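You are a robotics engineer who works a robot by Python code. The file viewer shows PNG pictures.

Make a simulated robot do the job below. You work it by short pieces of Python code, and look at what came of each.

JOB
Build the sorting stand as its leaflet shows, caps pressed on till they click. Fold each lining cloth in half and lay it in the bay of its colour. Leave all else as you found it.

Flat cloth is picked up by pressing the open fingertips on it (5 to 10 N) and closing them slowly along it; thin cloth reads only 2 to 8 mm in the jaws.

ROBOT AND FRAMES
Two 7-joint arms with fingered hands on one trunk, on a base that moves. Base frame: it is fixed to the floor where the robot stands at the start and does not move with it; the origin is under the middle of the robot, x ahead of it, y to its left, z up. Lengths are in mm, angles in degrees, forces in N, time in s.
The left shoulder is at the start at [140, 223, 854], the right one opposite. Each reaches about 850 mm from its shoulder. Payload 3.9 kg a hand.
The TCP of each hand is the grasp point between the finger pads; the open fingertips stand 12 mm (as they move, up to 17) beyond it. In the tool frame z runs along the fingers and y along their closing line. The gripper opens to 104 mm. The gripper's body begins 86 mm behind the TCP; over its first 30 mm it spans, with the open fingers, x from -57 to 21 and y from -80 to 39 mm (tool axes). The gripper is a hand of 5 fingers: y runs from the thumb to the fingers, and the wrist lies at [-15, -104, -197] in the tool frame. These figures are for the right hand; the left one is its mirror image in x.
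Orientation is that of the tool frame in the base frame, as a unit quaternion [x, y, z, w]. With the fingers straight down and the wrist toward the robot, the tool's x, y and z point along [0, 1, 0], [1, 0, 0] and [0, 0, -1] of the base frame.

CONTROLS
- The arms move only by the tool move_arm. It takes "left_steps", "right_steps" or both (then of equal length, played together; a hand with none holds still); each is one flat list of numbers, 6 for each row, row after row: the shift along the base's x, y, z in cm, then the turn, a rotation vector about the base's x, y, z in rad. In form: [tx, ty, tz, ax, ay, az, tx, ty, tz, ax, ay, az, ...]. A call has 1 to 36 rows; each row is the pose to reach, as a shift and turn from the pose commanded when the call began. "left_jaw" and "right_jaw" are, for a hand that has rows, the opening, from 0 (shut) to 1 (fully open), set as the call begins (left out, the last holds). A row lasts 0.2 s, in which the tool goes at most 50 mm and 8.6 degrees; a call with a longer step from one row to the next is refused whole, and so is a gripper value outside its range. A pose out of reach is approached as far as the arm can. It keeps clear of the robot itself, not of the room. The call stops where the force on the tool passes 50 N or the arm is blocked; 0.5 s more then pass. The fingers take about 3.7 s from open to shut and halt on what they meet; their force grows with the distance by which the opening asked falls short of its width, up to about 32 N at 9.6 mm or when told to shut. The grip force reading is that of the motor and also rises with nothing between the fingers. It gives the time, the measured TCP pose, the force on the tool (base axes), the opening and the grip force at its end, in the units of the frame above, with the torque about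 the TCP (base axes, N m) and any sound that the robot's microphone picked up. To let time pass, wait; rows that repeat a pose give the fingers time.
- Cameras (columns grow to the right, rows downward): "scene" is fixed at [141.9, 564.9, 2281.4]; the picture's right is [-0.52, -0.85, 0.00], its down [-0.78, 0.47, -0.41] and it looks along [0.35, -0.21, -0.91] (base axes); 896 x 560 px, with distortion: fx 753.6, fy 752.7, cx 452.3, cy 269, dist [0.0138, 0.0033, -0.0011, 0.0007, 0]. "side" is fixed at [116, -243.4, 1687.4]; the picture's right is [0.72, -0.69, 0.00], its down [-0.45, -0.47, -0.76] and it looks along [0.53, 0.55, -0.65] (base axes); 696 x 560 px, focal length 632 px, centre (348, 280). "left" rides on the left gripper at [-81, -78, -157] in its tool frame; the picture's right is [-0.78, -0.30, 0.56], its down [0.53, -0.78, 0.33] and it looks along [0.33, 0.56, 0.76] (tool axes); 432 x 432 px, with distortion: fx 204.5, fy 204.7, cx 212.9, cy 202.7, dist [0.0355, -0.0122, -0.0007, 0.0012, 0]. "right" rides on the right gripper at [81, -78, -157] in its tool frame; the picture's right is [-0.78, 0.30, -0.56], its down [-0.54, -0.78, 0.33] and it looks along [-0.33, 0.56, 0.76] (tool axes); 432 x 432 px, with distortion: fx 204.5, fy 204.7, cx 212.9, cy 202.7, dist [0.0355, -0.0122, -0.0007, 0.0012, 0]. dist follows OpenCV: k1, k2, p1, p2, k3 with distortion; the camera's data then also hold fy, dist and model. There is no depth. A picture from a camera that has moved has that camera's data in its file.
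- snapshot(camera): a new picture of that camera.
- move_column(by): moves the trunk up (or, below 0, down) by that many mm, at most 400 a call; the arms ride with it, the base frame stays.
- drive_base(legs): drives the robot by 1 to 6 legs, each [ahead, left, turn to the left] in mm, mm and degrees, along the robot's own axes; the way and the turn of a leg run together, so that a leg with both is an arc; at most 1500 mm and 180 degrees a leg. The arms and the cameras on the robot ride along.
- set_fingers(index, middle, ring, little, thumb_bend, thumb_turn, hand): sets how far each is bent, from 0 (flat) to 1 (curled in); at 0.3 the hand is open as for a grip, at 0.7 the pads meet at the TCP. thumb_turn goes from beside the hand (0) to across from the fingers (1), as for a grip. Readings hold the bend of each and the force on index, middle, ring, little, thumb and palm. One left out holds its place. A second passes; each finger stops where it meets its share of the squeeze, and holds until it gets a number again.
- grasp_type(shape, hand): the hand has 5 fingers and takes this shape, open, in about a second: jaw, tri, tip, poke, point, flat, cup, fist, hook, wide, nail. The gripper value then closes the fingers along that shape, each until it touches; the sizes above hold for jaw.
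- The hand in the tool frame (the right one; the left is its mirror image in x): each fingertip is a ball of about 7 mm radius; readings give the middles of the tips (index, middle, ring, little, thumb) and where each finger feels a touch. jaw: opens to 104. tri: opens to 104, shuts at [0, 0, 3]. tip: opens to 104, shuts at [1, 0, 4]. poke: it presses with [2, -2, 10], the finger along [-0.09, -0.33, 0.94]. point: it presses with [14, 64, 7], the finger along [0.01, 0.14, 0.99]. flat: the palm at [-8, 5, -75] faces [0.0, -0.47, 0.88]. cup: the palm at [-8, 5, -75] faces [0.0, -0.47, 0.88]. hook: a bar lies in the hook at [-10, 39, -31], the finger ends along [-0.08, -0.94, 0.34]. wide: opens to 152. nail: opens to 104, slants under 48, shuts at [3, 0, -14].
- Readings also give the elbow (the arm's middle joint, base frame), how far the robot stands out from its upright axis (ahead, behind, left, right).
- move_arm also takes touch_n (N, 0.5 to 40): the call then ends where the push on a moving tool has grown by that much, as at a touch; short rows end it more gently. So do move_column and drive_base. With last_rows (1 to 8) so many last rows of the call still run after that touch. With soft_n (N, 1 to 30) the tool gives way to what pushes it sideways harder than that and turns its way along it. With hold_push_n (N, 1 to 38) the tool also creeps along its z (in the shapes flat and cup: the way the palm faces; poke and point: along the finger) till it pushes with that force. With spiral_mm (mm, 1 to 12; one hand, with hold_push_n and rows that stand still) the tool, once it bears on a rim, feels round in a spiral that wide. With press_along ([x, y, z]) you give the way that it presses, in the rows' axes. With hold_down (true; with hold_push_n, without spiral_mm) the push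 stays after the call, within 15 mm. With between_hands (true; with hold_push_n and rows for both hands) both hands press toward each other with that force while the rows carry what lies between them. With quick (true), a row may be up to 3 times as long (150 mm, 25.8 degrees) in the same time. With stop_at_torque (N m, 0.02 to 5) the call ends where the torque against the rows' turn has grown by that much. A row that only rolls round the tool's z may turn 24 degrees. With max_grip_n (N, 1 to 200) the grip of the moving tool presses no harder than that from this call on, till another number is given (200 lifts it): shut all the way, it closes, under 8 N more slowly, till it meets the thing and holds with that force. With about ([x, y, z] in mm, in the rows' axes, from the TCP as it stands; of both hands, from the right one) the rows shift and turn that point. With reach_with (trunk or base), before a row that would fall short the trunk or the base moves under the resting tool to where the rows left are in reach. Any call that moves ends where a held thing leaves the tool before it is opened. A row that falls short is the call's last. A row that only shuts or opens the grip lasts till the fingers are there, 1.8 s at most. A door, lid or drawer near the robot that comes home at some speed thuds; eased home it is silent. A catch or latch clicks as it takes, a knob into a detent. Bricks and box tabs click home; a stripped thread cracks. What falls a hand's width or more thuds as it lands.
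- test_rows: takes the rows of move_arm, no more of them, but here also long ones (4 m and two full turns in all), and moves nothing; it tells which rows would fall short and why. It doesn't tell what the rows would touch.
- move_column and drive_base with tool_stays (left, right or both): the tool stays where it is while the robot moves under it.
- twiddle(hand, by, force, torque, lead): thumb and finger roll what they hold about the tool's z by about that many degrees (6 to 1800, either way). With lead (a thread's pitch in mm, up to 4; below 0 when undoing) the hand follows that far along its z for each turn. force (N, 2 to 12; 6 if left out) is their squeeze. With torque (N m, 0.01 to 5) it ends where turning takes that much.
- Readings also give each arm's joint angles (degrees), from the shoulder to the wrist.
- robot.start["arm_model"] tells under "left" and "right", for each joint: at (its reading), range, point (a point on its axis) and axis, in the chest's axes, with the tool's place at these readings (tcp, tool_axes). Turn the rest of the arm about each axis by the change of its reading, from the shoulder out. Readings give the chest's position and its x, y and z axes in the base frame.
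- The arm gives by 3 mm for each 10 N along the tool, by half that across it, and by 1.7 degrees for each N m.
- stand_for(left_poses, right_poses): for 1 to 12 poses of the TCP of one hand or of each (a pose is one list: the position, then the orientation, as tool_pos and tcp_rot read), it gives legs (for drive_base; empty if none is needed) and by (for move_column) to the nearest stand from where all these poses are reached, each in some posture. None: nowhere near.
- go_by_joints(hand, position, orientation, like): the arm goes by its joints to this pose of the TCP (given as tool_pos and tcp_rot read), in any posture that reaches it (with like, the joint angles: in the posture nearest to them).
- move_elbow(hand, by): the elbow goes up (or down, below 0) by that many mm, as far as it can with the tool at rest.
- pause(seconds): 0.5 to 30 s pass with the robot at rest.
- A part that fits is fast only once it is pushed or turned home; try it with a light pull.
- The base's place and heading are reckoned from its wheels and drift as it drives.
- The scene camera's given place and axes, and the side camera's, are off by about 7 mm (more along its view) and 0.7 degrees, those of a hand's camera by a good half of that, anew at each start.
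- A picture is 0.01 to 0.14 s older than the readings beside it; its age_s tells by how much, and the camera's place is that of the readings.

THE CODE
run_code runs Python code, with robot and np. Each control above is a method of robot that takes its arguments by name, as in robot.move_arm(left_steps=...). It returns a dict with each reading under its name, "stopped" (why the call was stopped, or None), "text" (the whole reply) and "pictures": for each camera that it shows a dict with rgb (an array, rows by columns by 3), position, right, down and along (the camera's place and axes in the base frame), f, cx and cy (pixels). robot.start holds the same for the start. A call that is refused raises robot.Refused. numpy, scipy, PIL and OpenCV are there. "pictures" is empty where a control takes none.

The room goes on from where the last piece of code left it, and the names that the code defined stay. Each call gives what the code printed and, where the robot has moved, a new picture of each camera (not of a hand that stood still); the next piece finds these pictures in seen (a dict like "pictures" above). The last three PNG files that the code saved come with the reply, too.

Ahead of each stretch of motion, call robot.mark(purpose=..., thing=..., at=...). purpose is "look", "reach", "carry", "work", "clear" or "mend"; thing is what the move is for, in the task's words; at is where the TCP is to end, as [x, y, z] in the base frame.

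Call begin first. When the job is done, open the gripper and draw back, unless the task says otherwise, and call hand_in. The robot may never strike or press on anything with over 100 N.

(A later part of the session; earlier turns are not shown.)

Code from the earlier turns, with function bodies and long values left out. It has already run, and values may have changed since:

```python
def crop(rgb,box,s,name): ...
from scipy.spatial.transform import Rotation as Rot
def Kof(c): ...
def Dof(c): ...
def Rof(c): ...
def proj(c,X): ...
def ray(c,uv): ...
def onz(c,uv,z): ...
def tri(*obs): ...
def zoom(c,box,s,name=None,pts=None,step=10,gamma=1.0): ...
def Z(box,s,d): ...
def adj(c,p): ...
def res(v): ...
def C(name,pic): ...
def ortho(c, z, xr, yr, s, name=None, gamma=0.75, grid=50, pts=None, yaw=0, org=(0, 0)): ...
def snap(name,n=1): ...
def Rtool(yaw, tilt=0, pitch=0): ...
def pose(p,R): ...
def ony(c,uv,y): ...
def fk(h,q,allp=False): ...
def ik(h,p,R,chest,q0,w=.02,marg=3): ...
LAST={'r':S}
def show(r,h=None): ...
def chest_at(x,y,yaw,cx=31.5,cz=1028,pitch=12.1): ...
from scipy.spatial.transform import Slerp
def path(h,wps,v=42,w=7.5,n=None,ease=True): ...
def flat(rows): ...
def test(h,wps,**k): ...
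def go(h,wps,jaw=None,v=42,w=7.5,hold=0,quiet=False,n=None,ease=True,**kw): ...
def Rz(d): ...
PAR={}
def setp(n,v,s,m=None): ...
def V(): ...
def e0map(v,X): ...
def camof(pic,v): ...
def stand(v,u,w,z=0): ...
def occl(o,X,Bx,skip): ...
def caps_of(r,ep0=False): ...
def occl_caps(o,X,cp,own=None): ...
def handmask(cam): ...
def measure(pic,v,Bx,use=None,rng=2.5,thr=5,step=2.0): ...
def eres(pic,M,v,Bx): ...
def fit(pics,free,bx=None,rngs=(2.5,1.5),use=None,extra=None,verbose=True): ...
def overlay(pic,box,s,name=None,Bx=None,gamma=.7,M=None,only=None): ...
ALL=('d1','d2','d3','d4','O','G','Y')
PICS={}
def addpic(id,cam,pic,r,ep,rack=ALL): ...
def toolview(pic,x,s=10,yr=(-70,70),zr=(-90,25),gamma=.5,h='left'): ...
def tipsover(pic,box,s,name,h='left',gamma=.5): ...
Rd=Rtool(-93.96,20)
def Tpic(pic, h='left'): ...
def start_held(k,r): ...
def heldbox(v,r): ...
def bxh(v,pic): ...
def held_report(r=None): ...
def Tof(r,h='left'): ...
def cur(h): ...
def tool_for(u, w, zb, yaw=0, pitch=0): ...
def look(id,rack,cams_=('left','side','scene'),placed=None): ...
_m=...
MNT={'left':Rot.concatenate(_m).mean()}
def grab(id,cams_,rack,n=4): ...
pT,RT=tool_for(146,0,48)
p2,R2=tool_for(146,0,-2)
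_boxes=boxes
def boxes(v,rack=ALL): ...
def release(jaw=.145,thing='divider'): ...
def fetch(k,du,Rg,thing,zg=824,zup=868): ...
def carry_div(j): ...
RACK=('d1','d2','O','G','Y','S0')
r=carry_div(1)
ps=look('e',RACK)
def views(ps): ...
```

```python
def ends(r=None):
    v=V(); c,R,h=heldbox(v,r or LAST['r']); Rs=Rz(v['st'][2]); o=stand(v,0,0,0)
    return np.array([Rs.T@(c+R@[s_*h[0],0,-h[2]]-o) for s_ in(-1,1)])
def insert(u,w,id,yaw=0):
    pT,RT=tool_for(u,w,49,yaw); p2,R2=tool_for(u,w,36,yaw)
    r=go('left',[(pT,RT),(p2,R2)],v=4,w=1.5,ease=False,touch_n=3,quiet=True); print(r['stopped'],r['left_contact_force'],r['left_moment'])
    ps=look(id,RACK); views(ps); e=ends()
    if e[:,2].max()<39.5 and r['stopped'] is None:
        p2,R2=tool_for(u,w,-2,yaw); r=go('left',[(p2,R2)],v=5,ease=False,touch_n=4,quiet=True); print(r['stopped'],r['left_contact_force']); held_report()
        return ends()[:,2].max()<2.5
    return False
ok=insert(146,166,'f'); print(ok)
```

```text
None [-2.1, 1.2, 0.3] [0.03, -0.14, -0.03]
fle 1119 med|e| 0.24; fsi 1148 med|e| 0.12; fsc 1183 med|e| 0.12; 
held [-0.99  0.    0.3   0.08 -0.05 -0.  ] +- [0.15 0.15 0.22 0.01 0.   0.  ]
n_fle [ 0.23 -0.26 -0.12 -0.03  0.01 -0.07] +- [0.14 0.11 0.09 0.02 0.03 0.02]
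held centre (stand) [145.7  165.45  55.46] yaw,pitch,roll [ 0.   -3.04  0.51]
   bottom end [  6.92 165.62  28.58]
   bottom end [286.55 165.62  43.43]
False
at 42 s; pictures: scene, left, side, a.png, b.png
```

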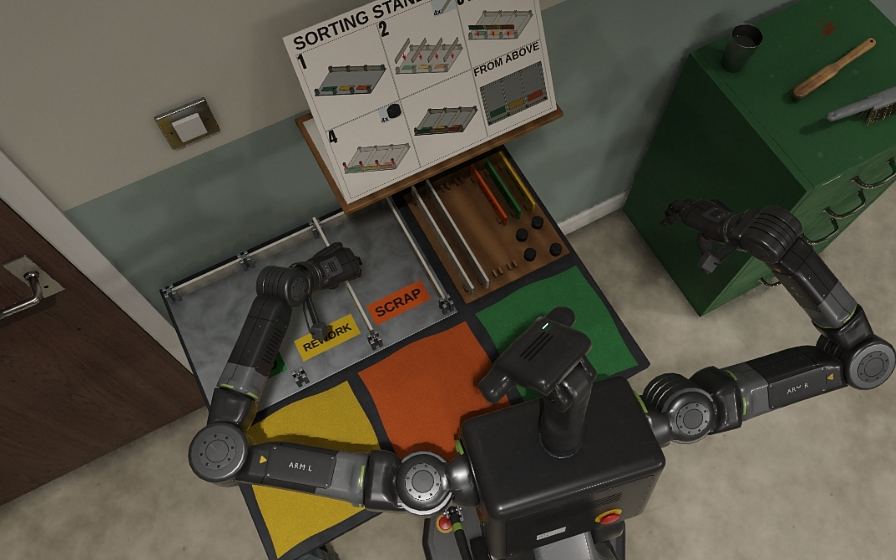

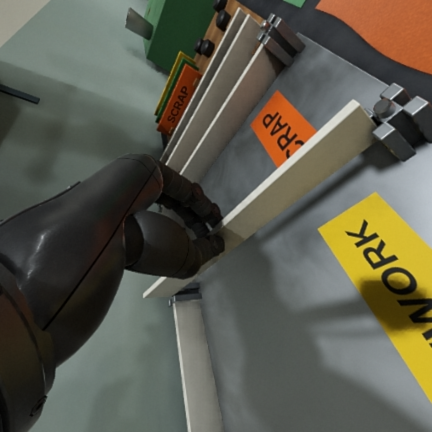

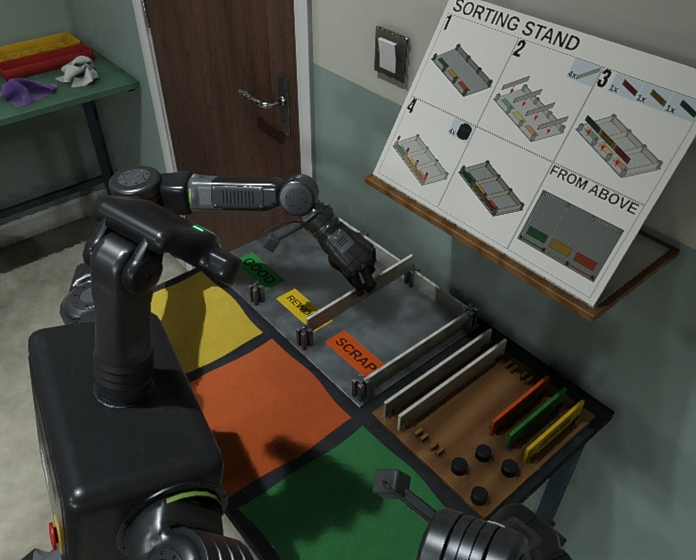

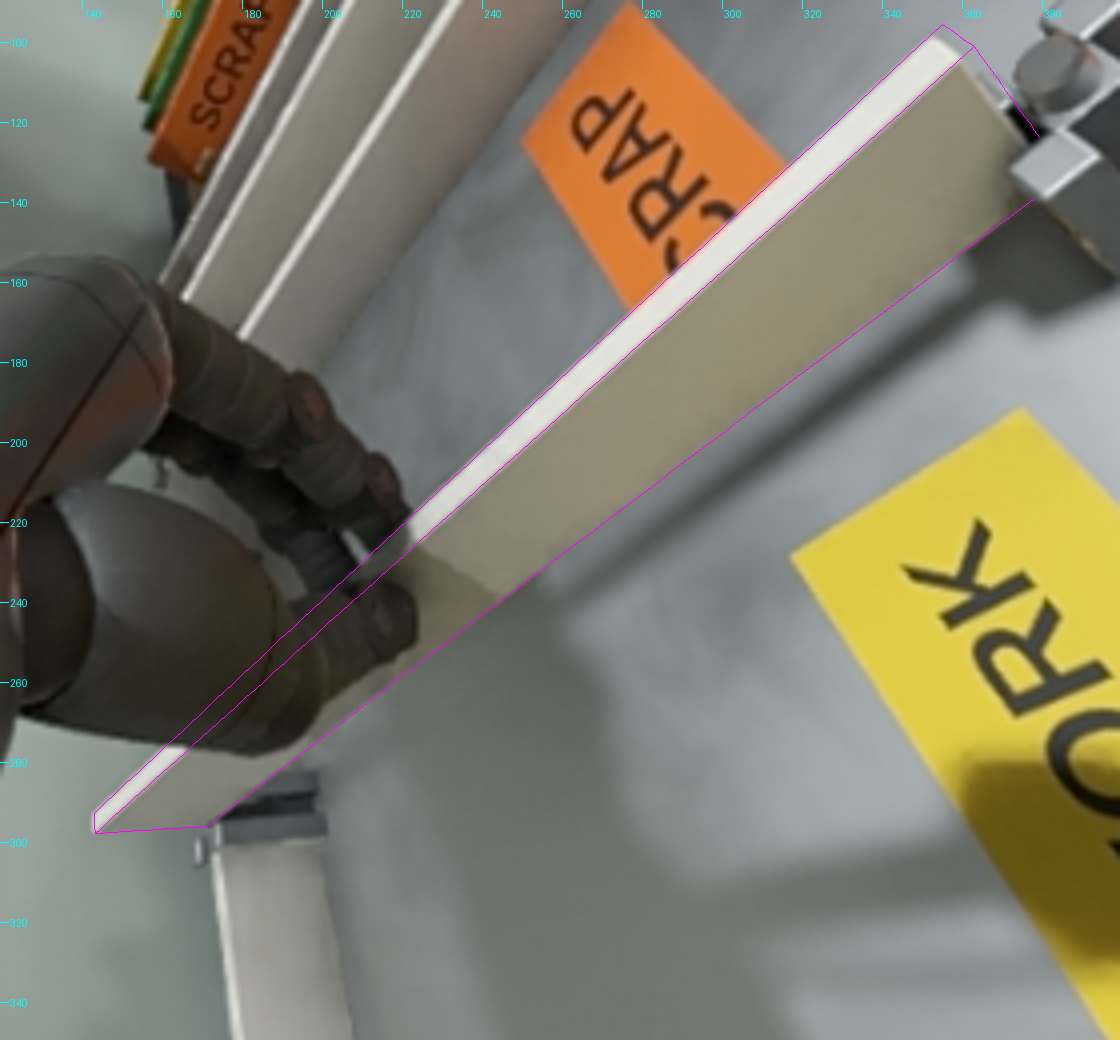

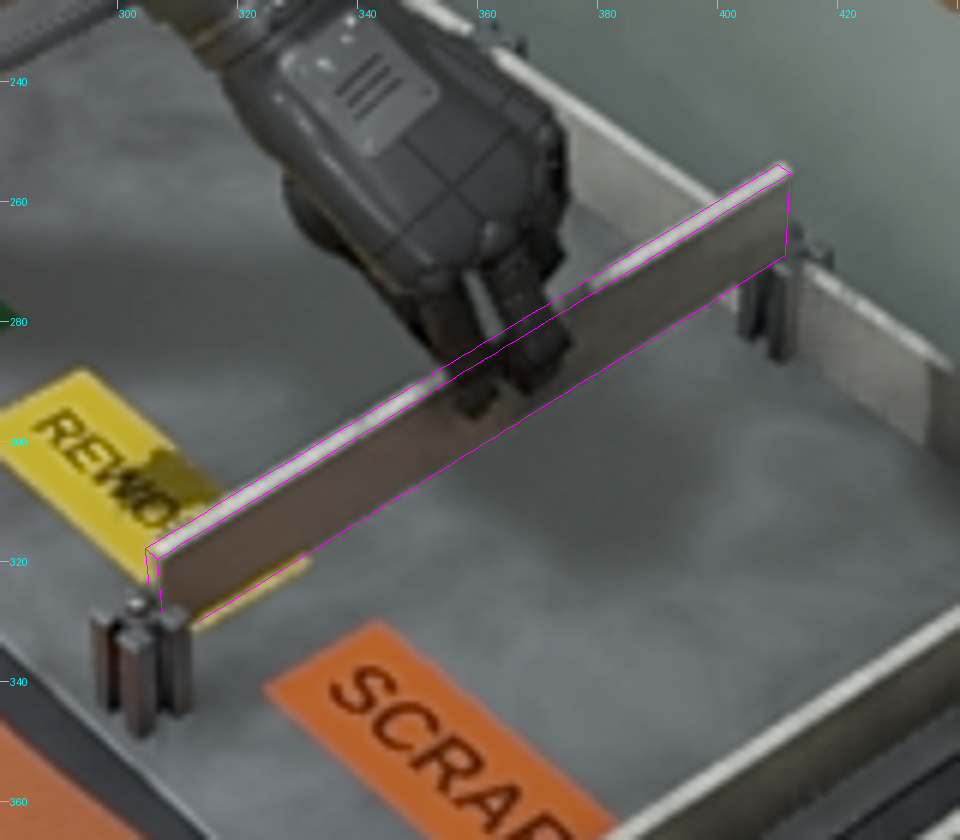

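```python
def refit(ps,d=None,rngs=(2.5,1.4)):
    if d is not None: PAR['held'][0]=PAR['held'][0]+d
    PAR['held'][1]=PAR['held'][0].copy(); fit(ps,['held','n_'+ps[0]['id']],bx=bxh,rngs=rngs); held_report()
ps=[PICS['fle'],PICS['fsi'],PICS['fsc']]
refit(ps,[2,0,0,0,0,0])
overlay(ps[0],(330,80,420,170),10,'a.png',Bx=bxh(V(),ps[0]))
overlay(ps[0],(130,265,220,335),12,'b.png',Bx=bxh(V(),ps[0]))
overlay(ps[2],(295,205,340,250),20,'c.png',Bx=bxh(V(),ps[2]))
```

```text
fle 1129 med|e| 0.24; fsi 1146 med|e| 0.12; fsc 1184 med|e| 0.12; 
held [ 1.17 -0.02  0.43  0.08 -0.05 -0.  ] +- [0.1  0.15 0.22 0.01 0.   0.  ]
n_fle [ 0.27 -0.23 -0.14 -0.04  0.02 -0.08] +- [0.14 0.11 0.09 0.02 0.03 0.02]
held centre (stand) [147.87 165.44  55.59] yaw,pitch,roll [-0.01 -3.09  0.53]
   bottom end [  9.11 165.65  28.59]
   bottom end [288.73 165.59  43.69]
at 42 s; pictures: a.png, b.png, c.png
```

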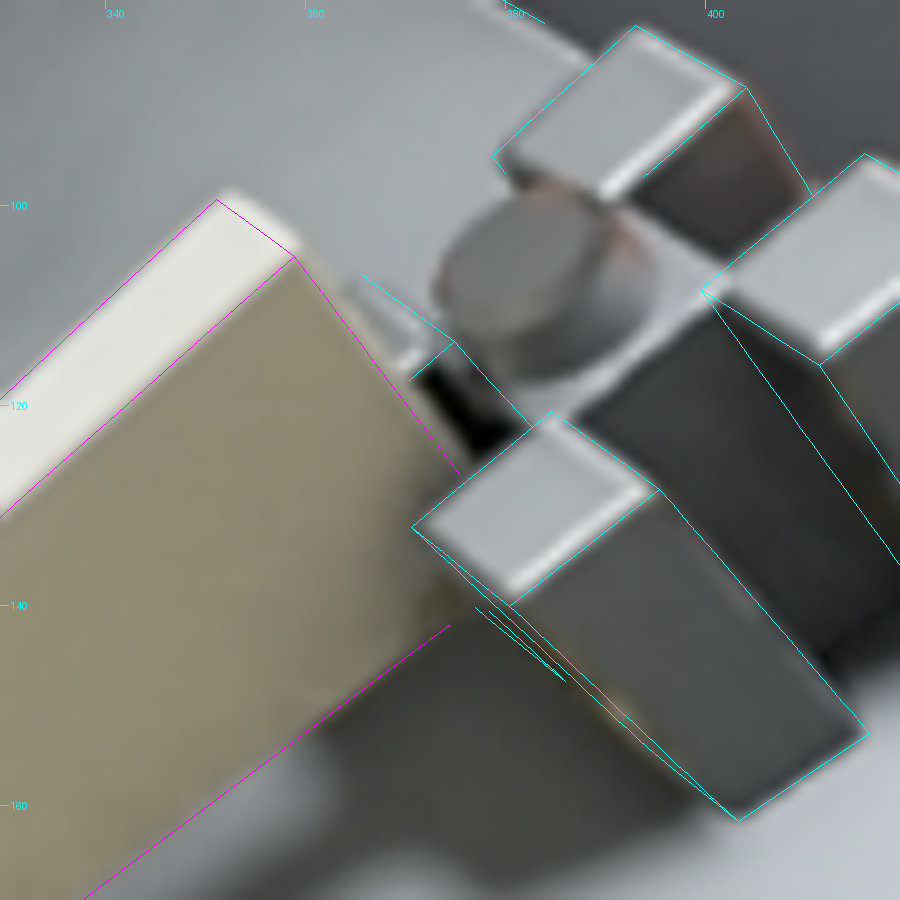

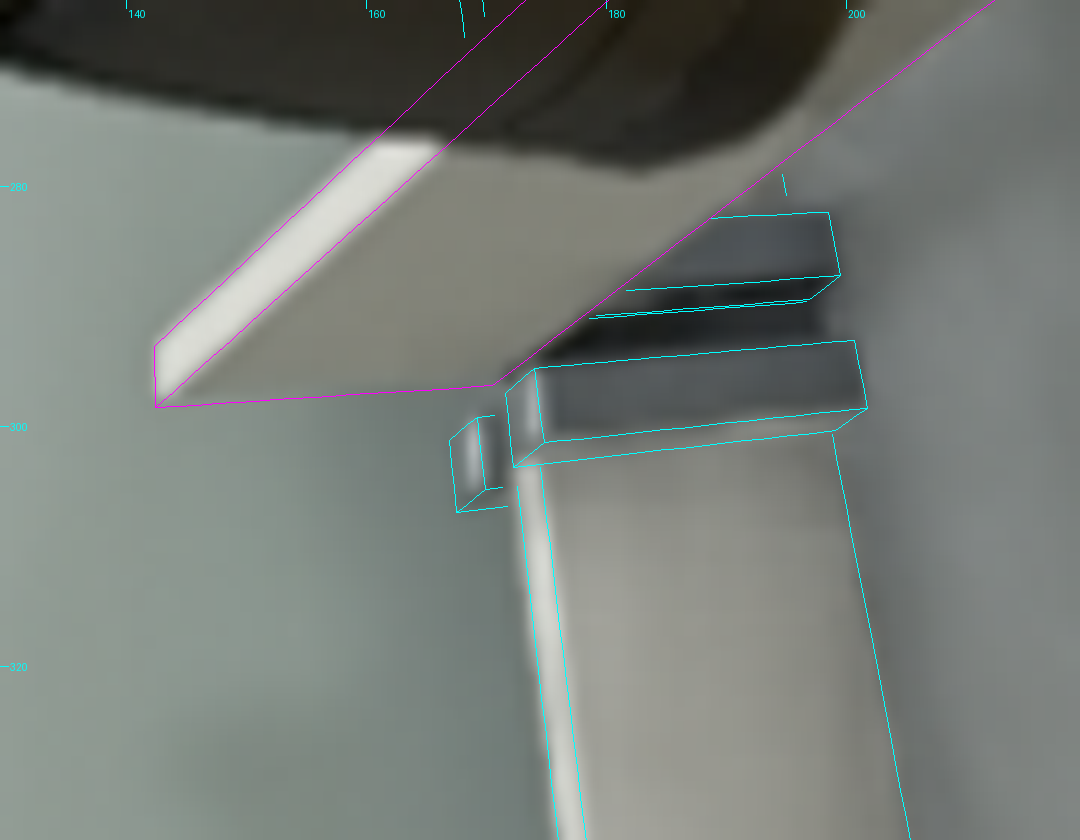

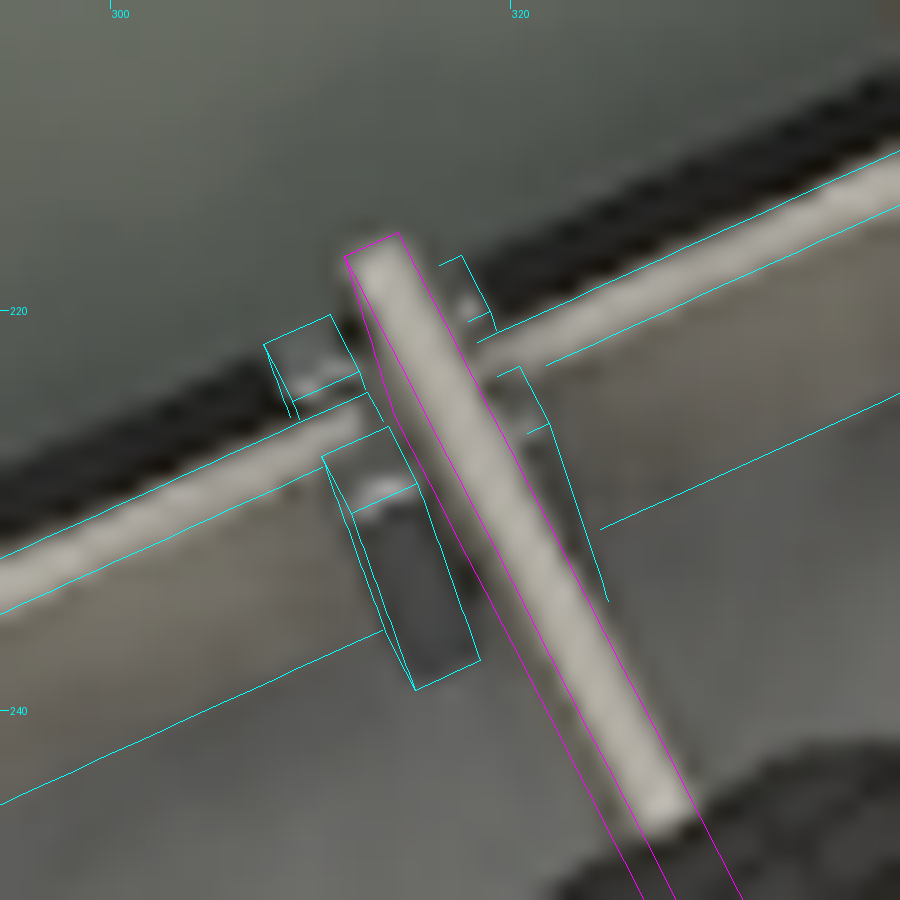

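```python
robot.mark(purpose='mend',thing='divider',at=[794,417,824])
w1=tool_for(145.2,166.3,37.2,0,-3.0); w2=tool_for(145.6,166.3,35,0,0)
r=go('left',[w1,w2],v=2,w=1.0,ease=False,touch_n=3.5)
ps=look('g',RACK); views(ps)
```

```text
t 43.6 stopped None base [199.4, 306.5, -15.6] chest [228.0, 298.7, 1029.4]
left p [794.8, 418.7, 856.8] F [1.3, -1.1, -1.3] M [0.01, -0.12, 0.03] w 1.6 g 31.9 ff [16.8, 14.5, 0.0, 0.1, 30.8, 0.0]
    q [104.6, 67.8, -89.6, 100.1, 113.9, -53.8, -57.9] el [541.0, 750.0, 1029.0]
    left_touch : [[-9.2, 2.2, 2.4], [9.9, 4.7, 3.0], None, None, [-0.3, -3.2, 2.9]]
    left joints allow a turn about the tool's z of : [140.0, -190.0]
gle 1113 med|e| 0.26; gsi 1126 med|e| 0.12; gsc 1181 med|e| 0.12; 
held [ 0.54 -0.11 -0.08  0.07 -0.03 -0.  ] +- [0.11 0.15 0.22 0.01 0.   0.  ]
n_gle [ 0.49 -0.54  0.14 -0.05  0.01 -0.08] +- [0.15 0.11 0.09 0.02 0.03 0.02]
held centre (stand) [145.68 166.18  53.82] yaw,pitch,roll [ 0.12  1.45 -0.43]
   bottom end [  5.22 165.75  37.89]
   bottom end [285.16 166.32  30.81]
at 44 s; pictures: scene, left, side, a.png, b.png
```

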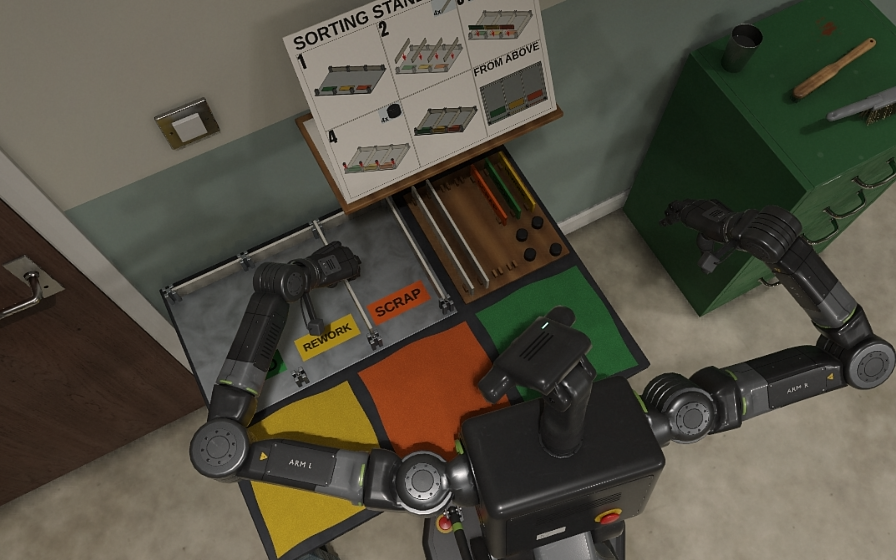

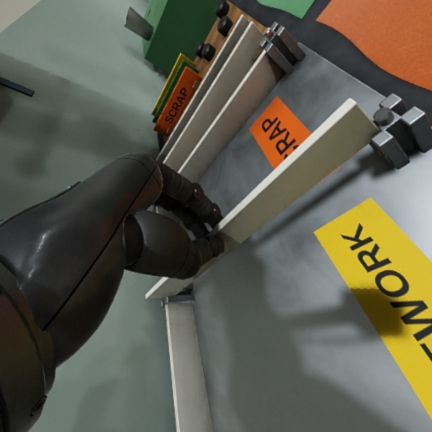

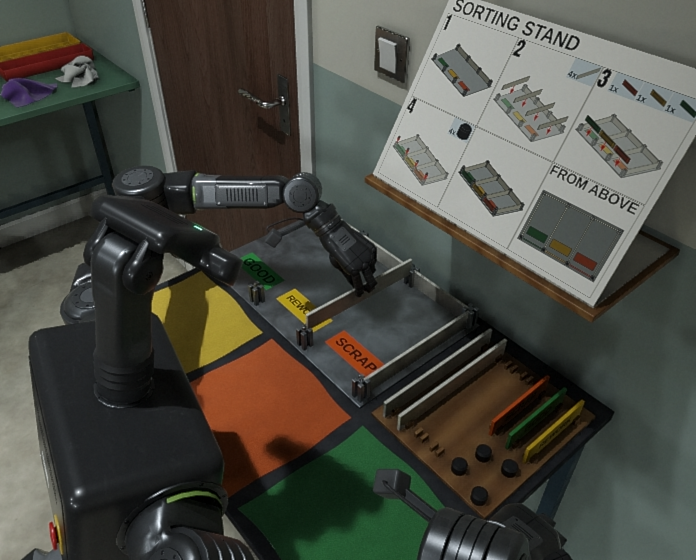

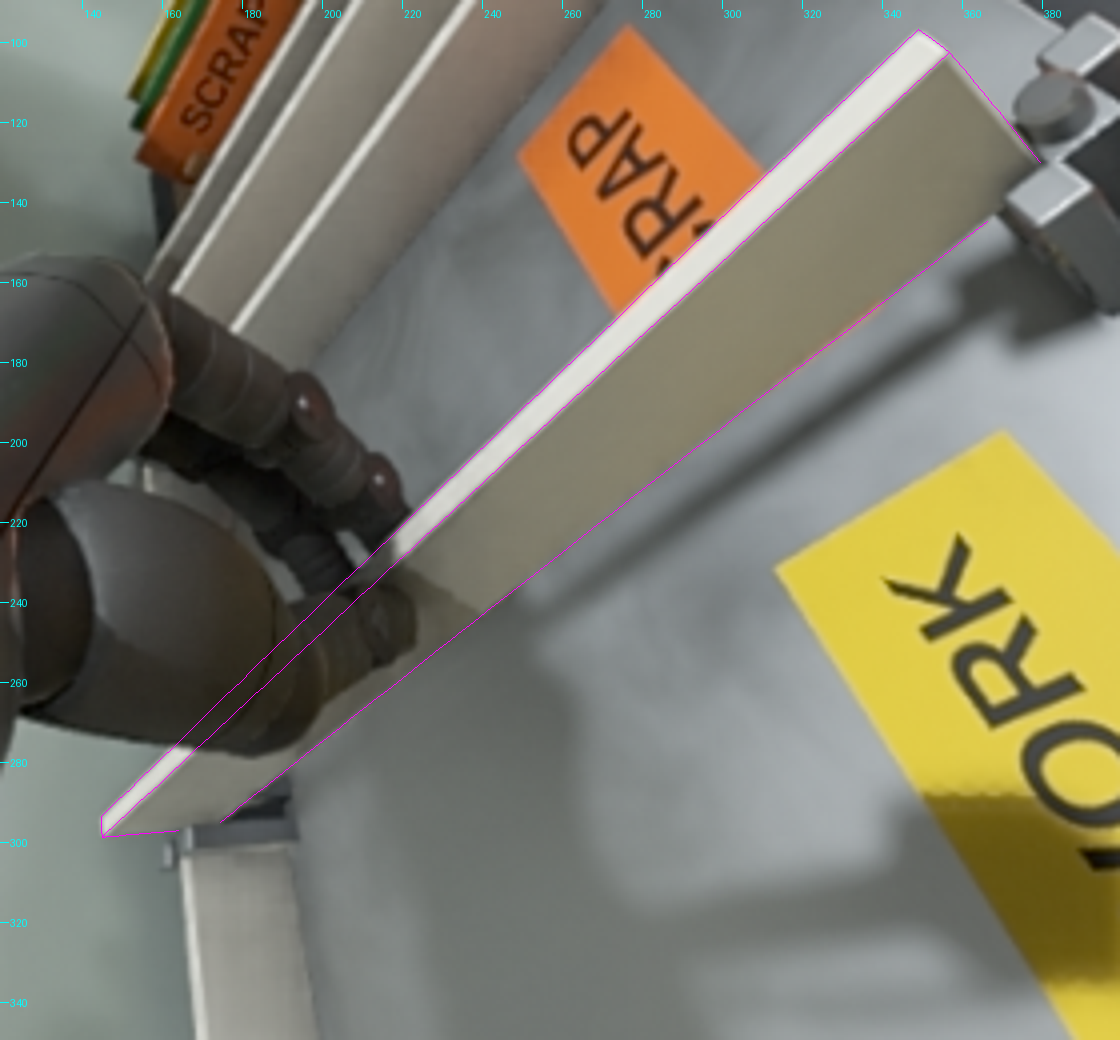

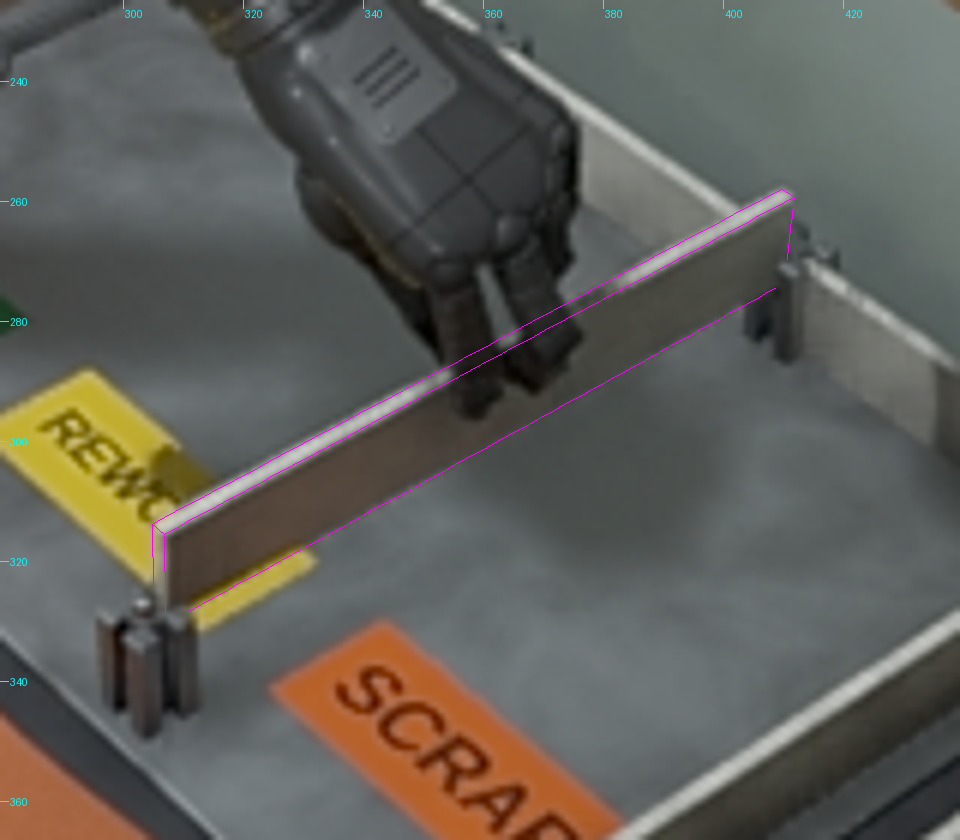

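```python
robot.mark(purpose='carry',thing='divider',at=[794,417,822])
def seat(u,w,yaw=0):
    p2,R2=tool_for(u,w,-2.5,yaw); r=go('left',[(p2,R2)],v=5,ease=False,touch_n=4,quiet=True); print(r['stopped'],r['left_contact_force']); held_report()
    return ends()[:,2].max()<2.5
ok=seat(146,166.1); print(ok)
assert ok
release(); RACK=('d1','O','G','Y','S0','S1')
r=fetch('d2',-6,Rd,'divider')
assert r['left_grip_force']>20 and min(r['left_finger forces'][:2])>5
PAR['held'][0][3]=.05
r=carry_div(2)
ps=look('h',RACK); refit(ps); views(ps)
```

```text
stopped in row 5 (left hand): the force on the tool changed by as much as was asked; the commanded pose now lies on the row's line, as far along as the tool got [0.8, -0.2, -0.5]
held centre (stand) [146.23 165.57  42.67] yaw,pitch,roll [ 0.43  1.01 -0.74]
   bottom end [  5.9  164.26  25.67]
   bottom end [285.88 166.37  20.73]
False
Traceback (most recent call last):
  File "code30", line 7, in <module>
    assert ok
           ^^
AssertionError
at 45 s; pictures: scene, left, side
```

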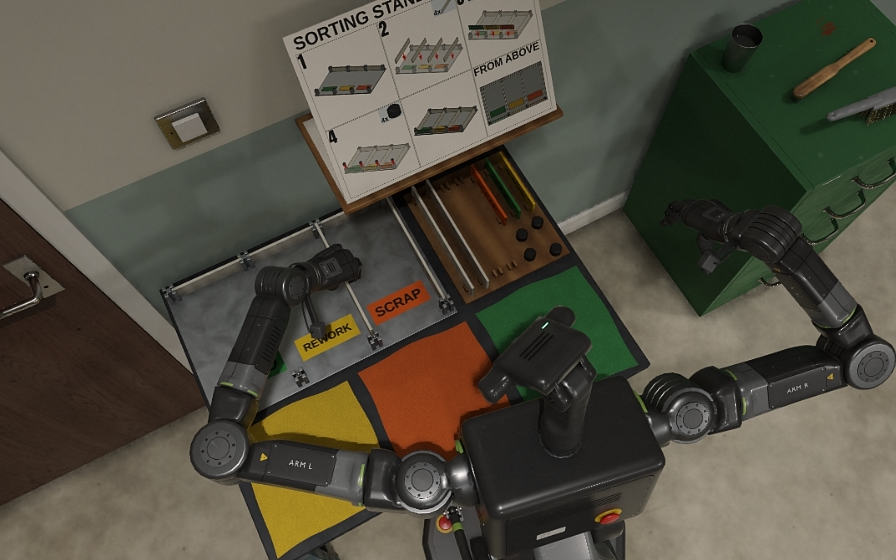

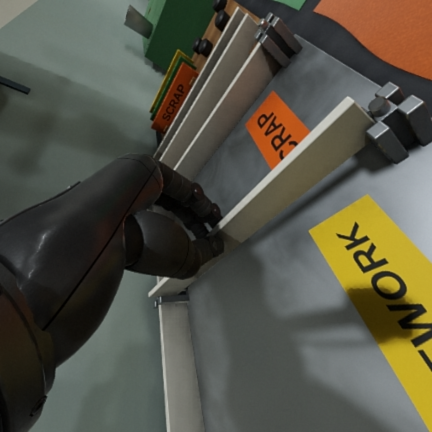

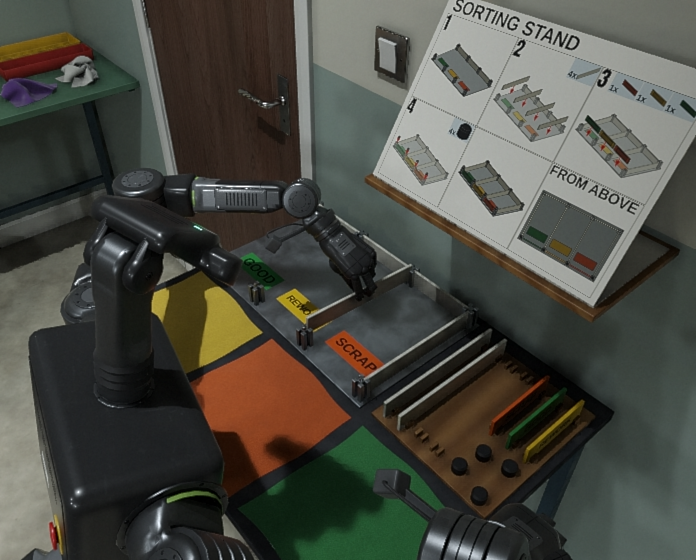

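```python
ps=look('h',RACK); views(ps)
def seat(u,w,yaw=0,tn=7):
    p2,R2=tool_for(u,w,-2.5,yaw); r=go('left',[(p2,R2)],v=5,ease=False,touch_n=tn,quiet=True); print(r['stopped'],r['left_contact_force']); held_report()
    return ends()[:,2].max()<2.5
if ends()[:,2].max()<35: ok=seat(146,166.1); print(ok)
```

```text
hle 1104 med|e| 0.26; hsi 1142 med|e| 0.12; hsc 1187 med|e| 0.12; 
held [ 0.22  0.23  0.14  0.08  0.   -0.01] +- [0.09 0.15 0.22 0.01 0.   0.  ]
n_hle [ 0.42 -0.66 -0.19 -0.02  0.03 -0.07] +- [0.13 0.1  0.09 0.02 0.03 0.02]
held centre (stand) [145.93 165.91  42.89] yaw,pitch,roll [-0.27  2.64 -0.36]
   bottom end [  5.17 166.44  29.87]
   bottom end [284.9  165.14  16.99]
None [0.6, -0.2, 2.9]
held centre (stand) [144.83 166.56  19.46] yaw,pitch,roll [-0.05 -0.02  0.71]
   bottom end [  4.82 166.93  -0.07]
   bottom end [284.85 166.69   0.05]
True
at 47 s; pictures: scene, left, side, a.png, b.png
```

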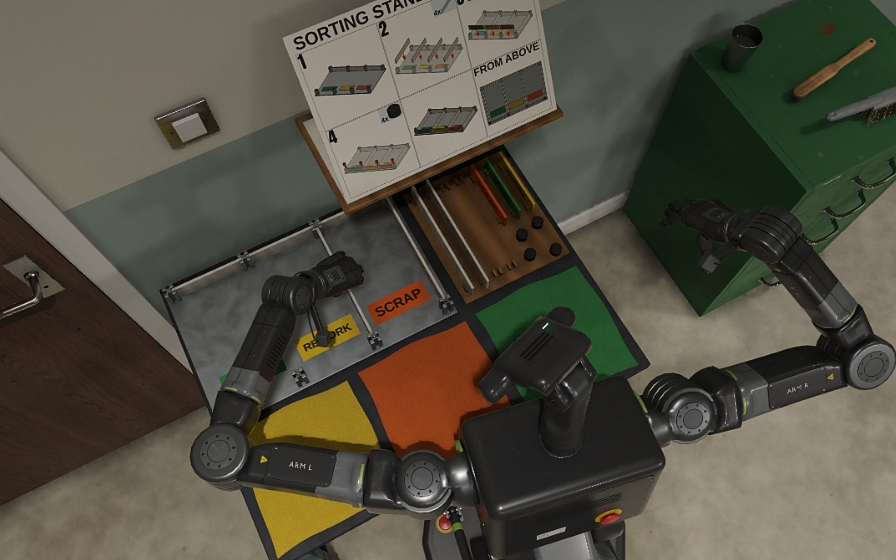

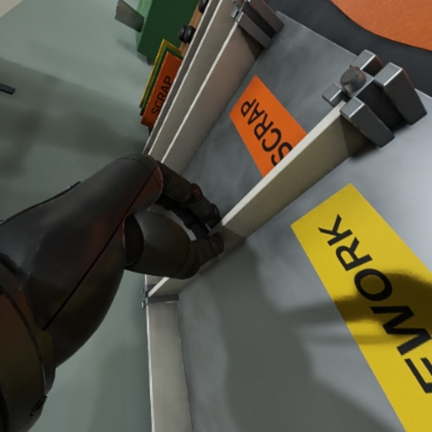

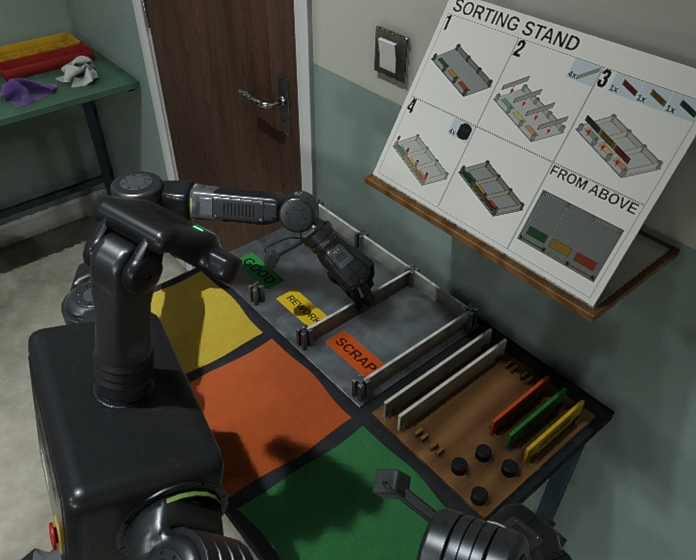

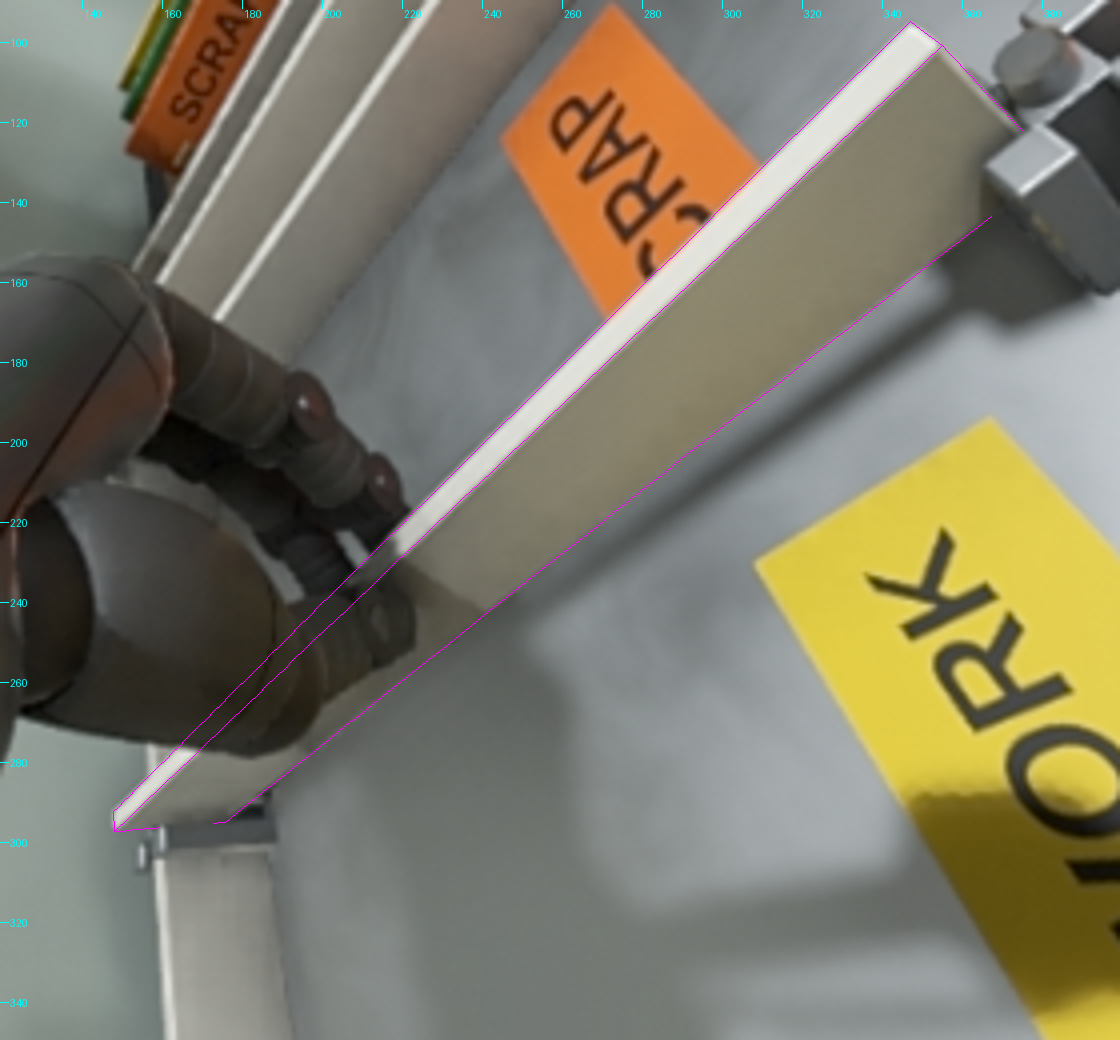

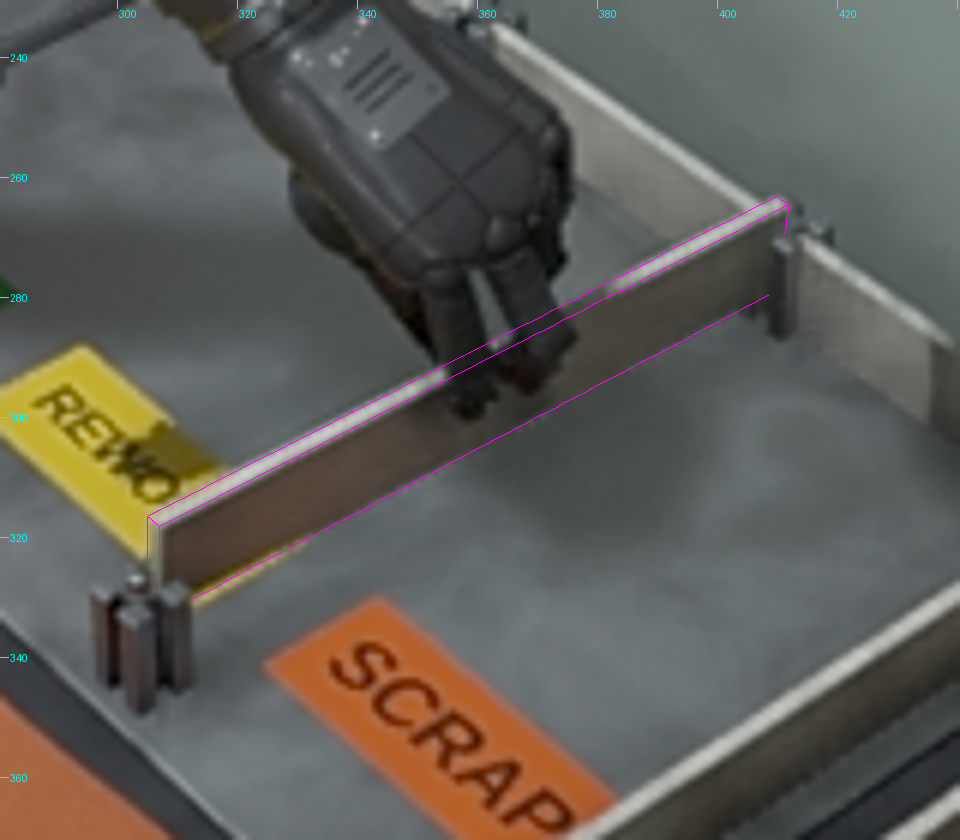

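```python
release(); RACK=('d1','O','G','Y','S0','S1')
r=fetch('d2',-6,Rd,'divider')
assert r['left_grip_force']>20 and min(r['left_finger forces'][:2])>5
PAR['held'][0][3]=.06
r=carry_div(2)
ps=look('i',RACK); refit(ps); views(ps)
```

```text
t 55.1 stopped None base [199.4, 306.5, -15.6] chest [228.5, 297.1, 1028.4]
left p [769.1, 153.4, 823.7] F [-0.4, -0.9, -0.1] M [0.0, -0.04, 0.01] w 0.8 g 31.7 ff [15.2, 15.8, 0.1, 0.0, 30.1, 0.1]
    q [105.7, 28.3, -96.0, 92.8, 83.3, -45.0, -16.8] el [648.0, 556.0, 1038.0]
    left_mean force : [-0.33, -0.41, -0.03]
    left_touch : [[-10.2, 3.8, 4.3], [7.1, 3.7, 2.8], None, None, [-0.3, -1.7, 2.2]]
    right_mean force : [-0.17, -0.02, -0.31]
    left joints allow a turn about the tool's z of : [150.0, -180.0]
t 59.2 stopped None base [199.4, 306.5, -15.6] chest [227.5, 299.5, 1029.9]
left p [805.7, 585.1, 876.7] F [-0.6, -0.5, -0.7] M [0.1, -0.09, 0.06] w 1.3 g 31.8 ff [16.4, 14.3, 0.0, 0.1, 30.8, 0.0]
    q [100.7, 81.8, -81.4, 88.3, 123.7, -69.0, -82.8] el [474.0, 796.0, 1024.0]
    left_touch : [[-9.5, 4.0, 1.8], [9.3, 3.1, 3.0], None, None, [-0.8, -2.2, 2.2]]
    left joints allow a turn about the tool's z of : [120.0, -210.0]
ile 1211 med|e| 0.26; isi 1026 med|e| 0.11; isc 1162 med|e| 0.12; 
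held [-0.74  0.04  0.28  0.08 -0.01  0.03] +- [0.12 0.15 0.25 0.01 0.   0.  ]
n_ile [-0.11 -0.61 -0.26 -0.05 -0.06  0.03] +- [0.16 0.11 0.09 0.02 0.03 0.02]
held centre (stand) [145.15 333.48  75.08] yaw,pitch,roll [ 1.8  -0.41  1.16]
   bottom end [  5.33 329.48  54.62]
   bottom end [285.21 338.27  56.6 ]
ile 1208 med|e| 0.28; isi 1028 med|e| 0.11; isc 1161 med|e| 0.11; 
held [-0.74  0.02  0.22  0.08 -0.01  0.03] +- [0.12 0.15 0.25 0.01 0.   0.  ]
n_ile [ 0.04 -0.55 -0.34 -0.07 -0.02  0.04] +- [0.17 0.11 0.09 0.02 0.03 0.02]
held centre (stand) [145.15 333.46  75.03] yaw,pitch,roll [ 1.81 -0.47  1.2 ]
   bottom end [  5.36 329.45  54.4 ]
   bottom end [285.23 338.3   56.72]
at 59 s; pictures: scene, left, side, a.png, b.png
```

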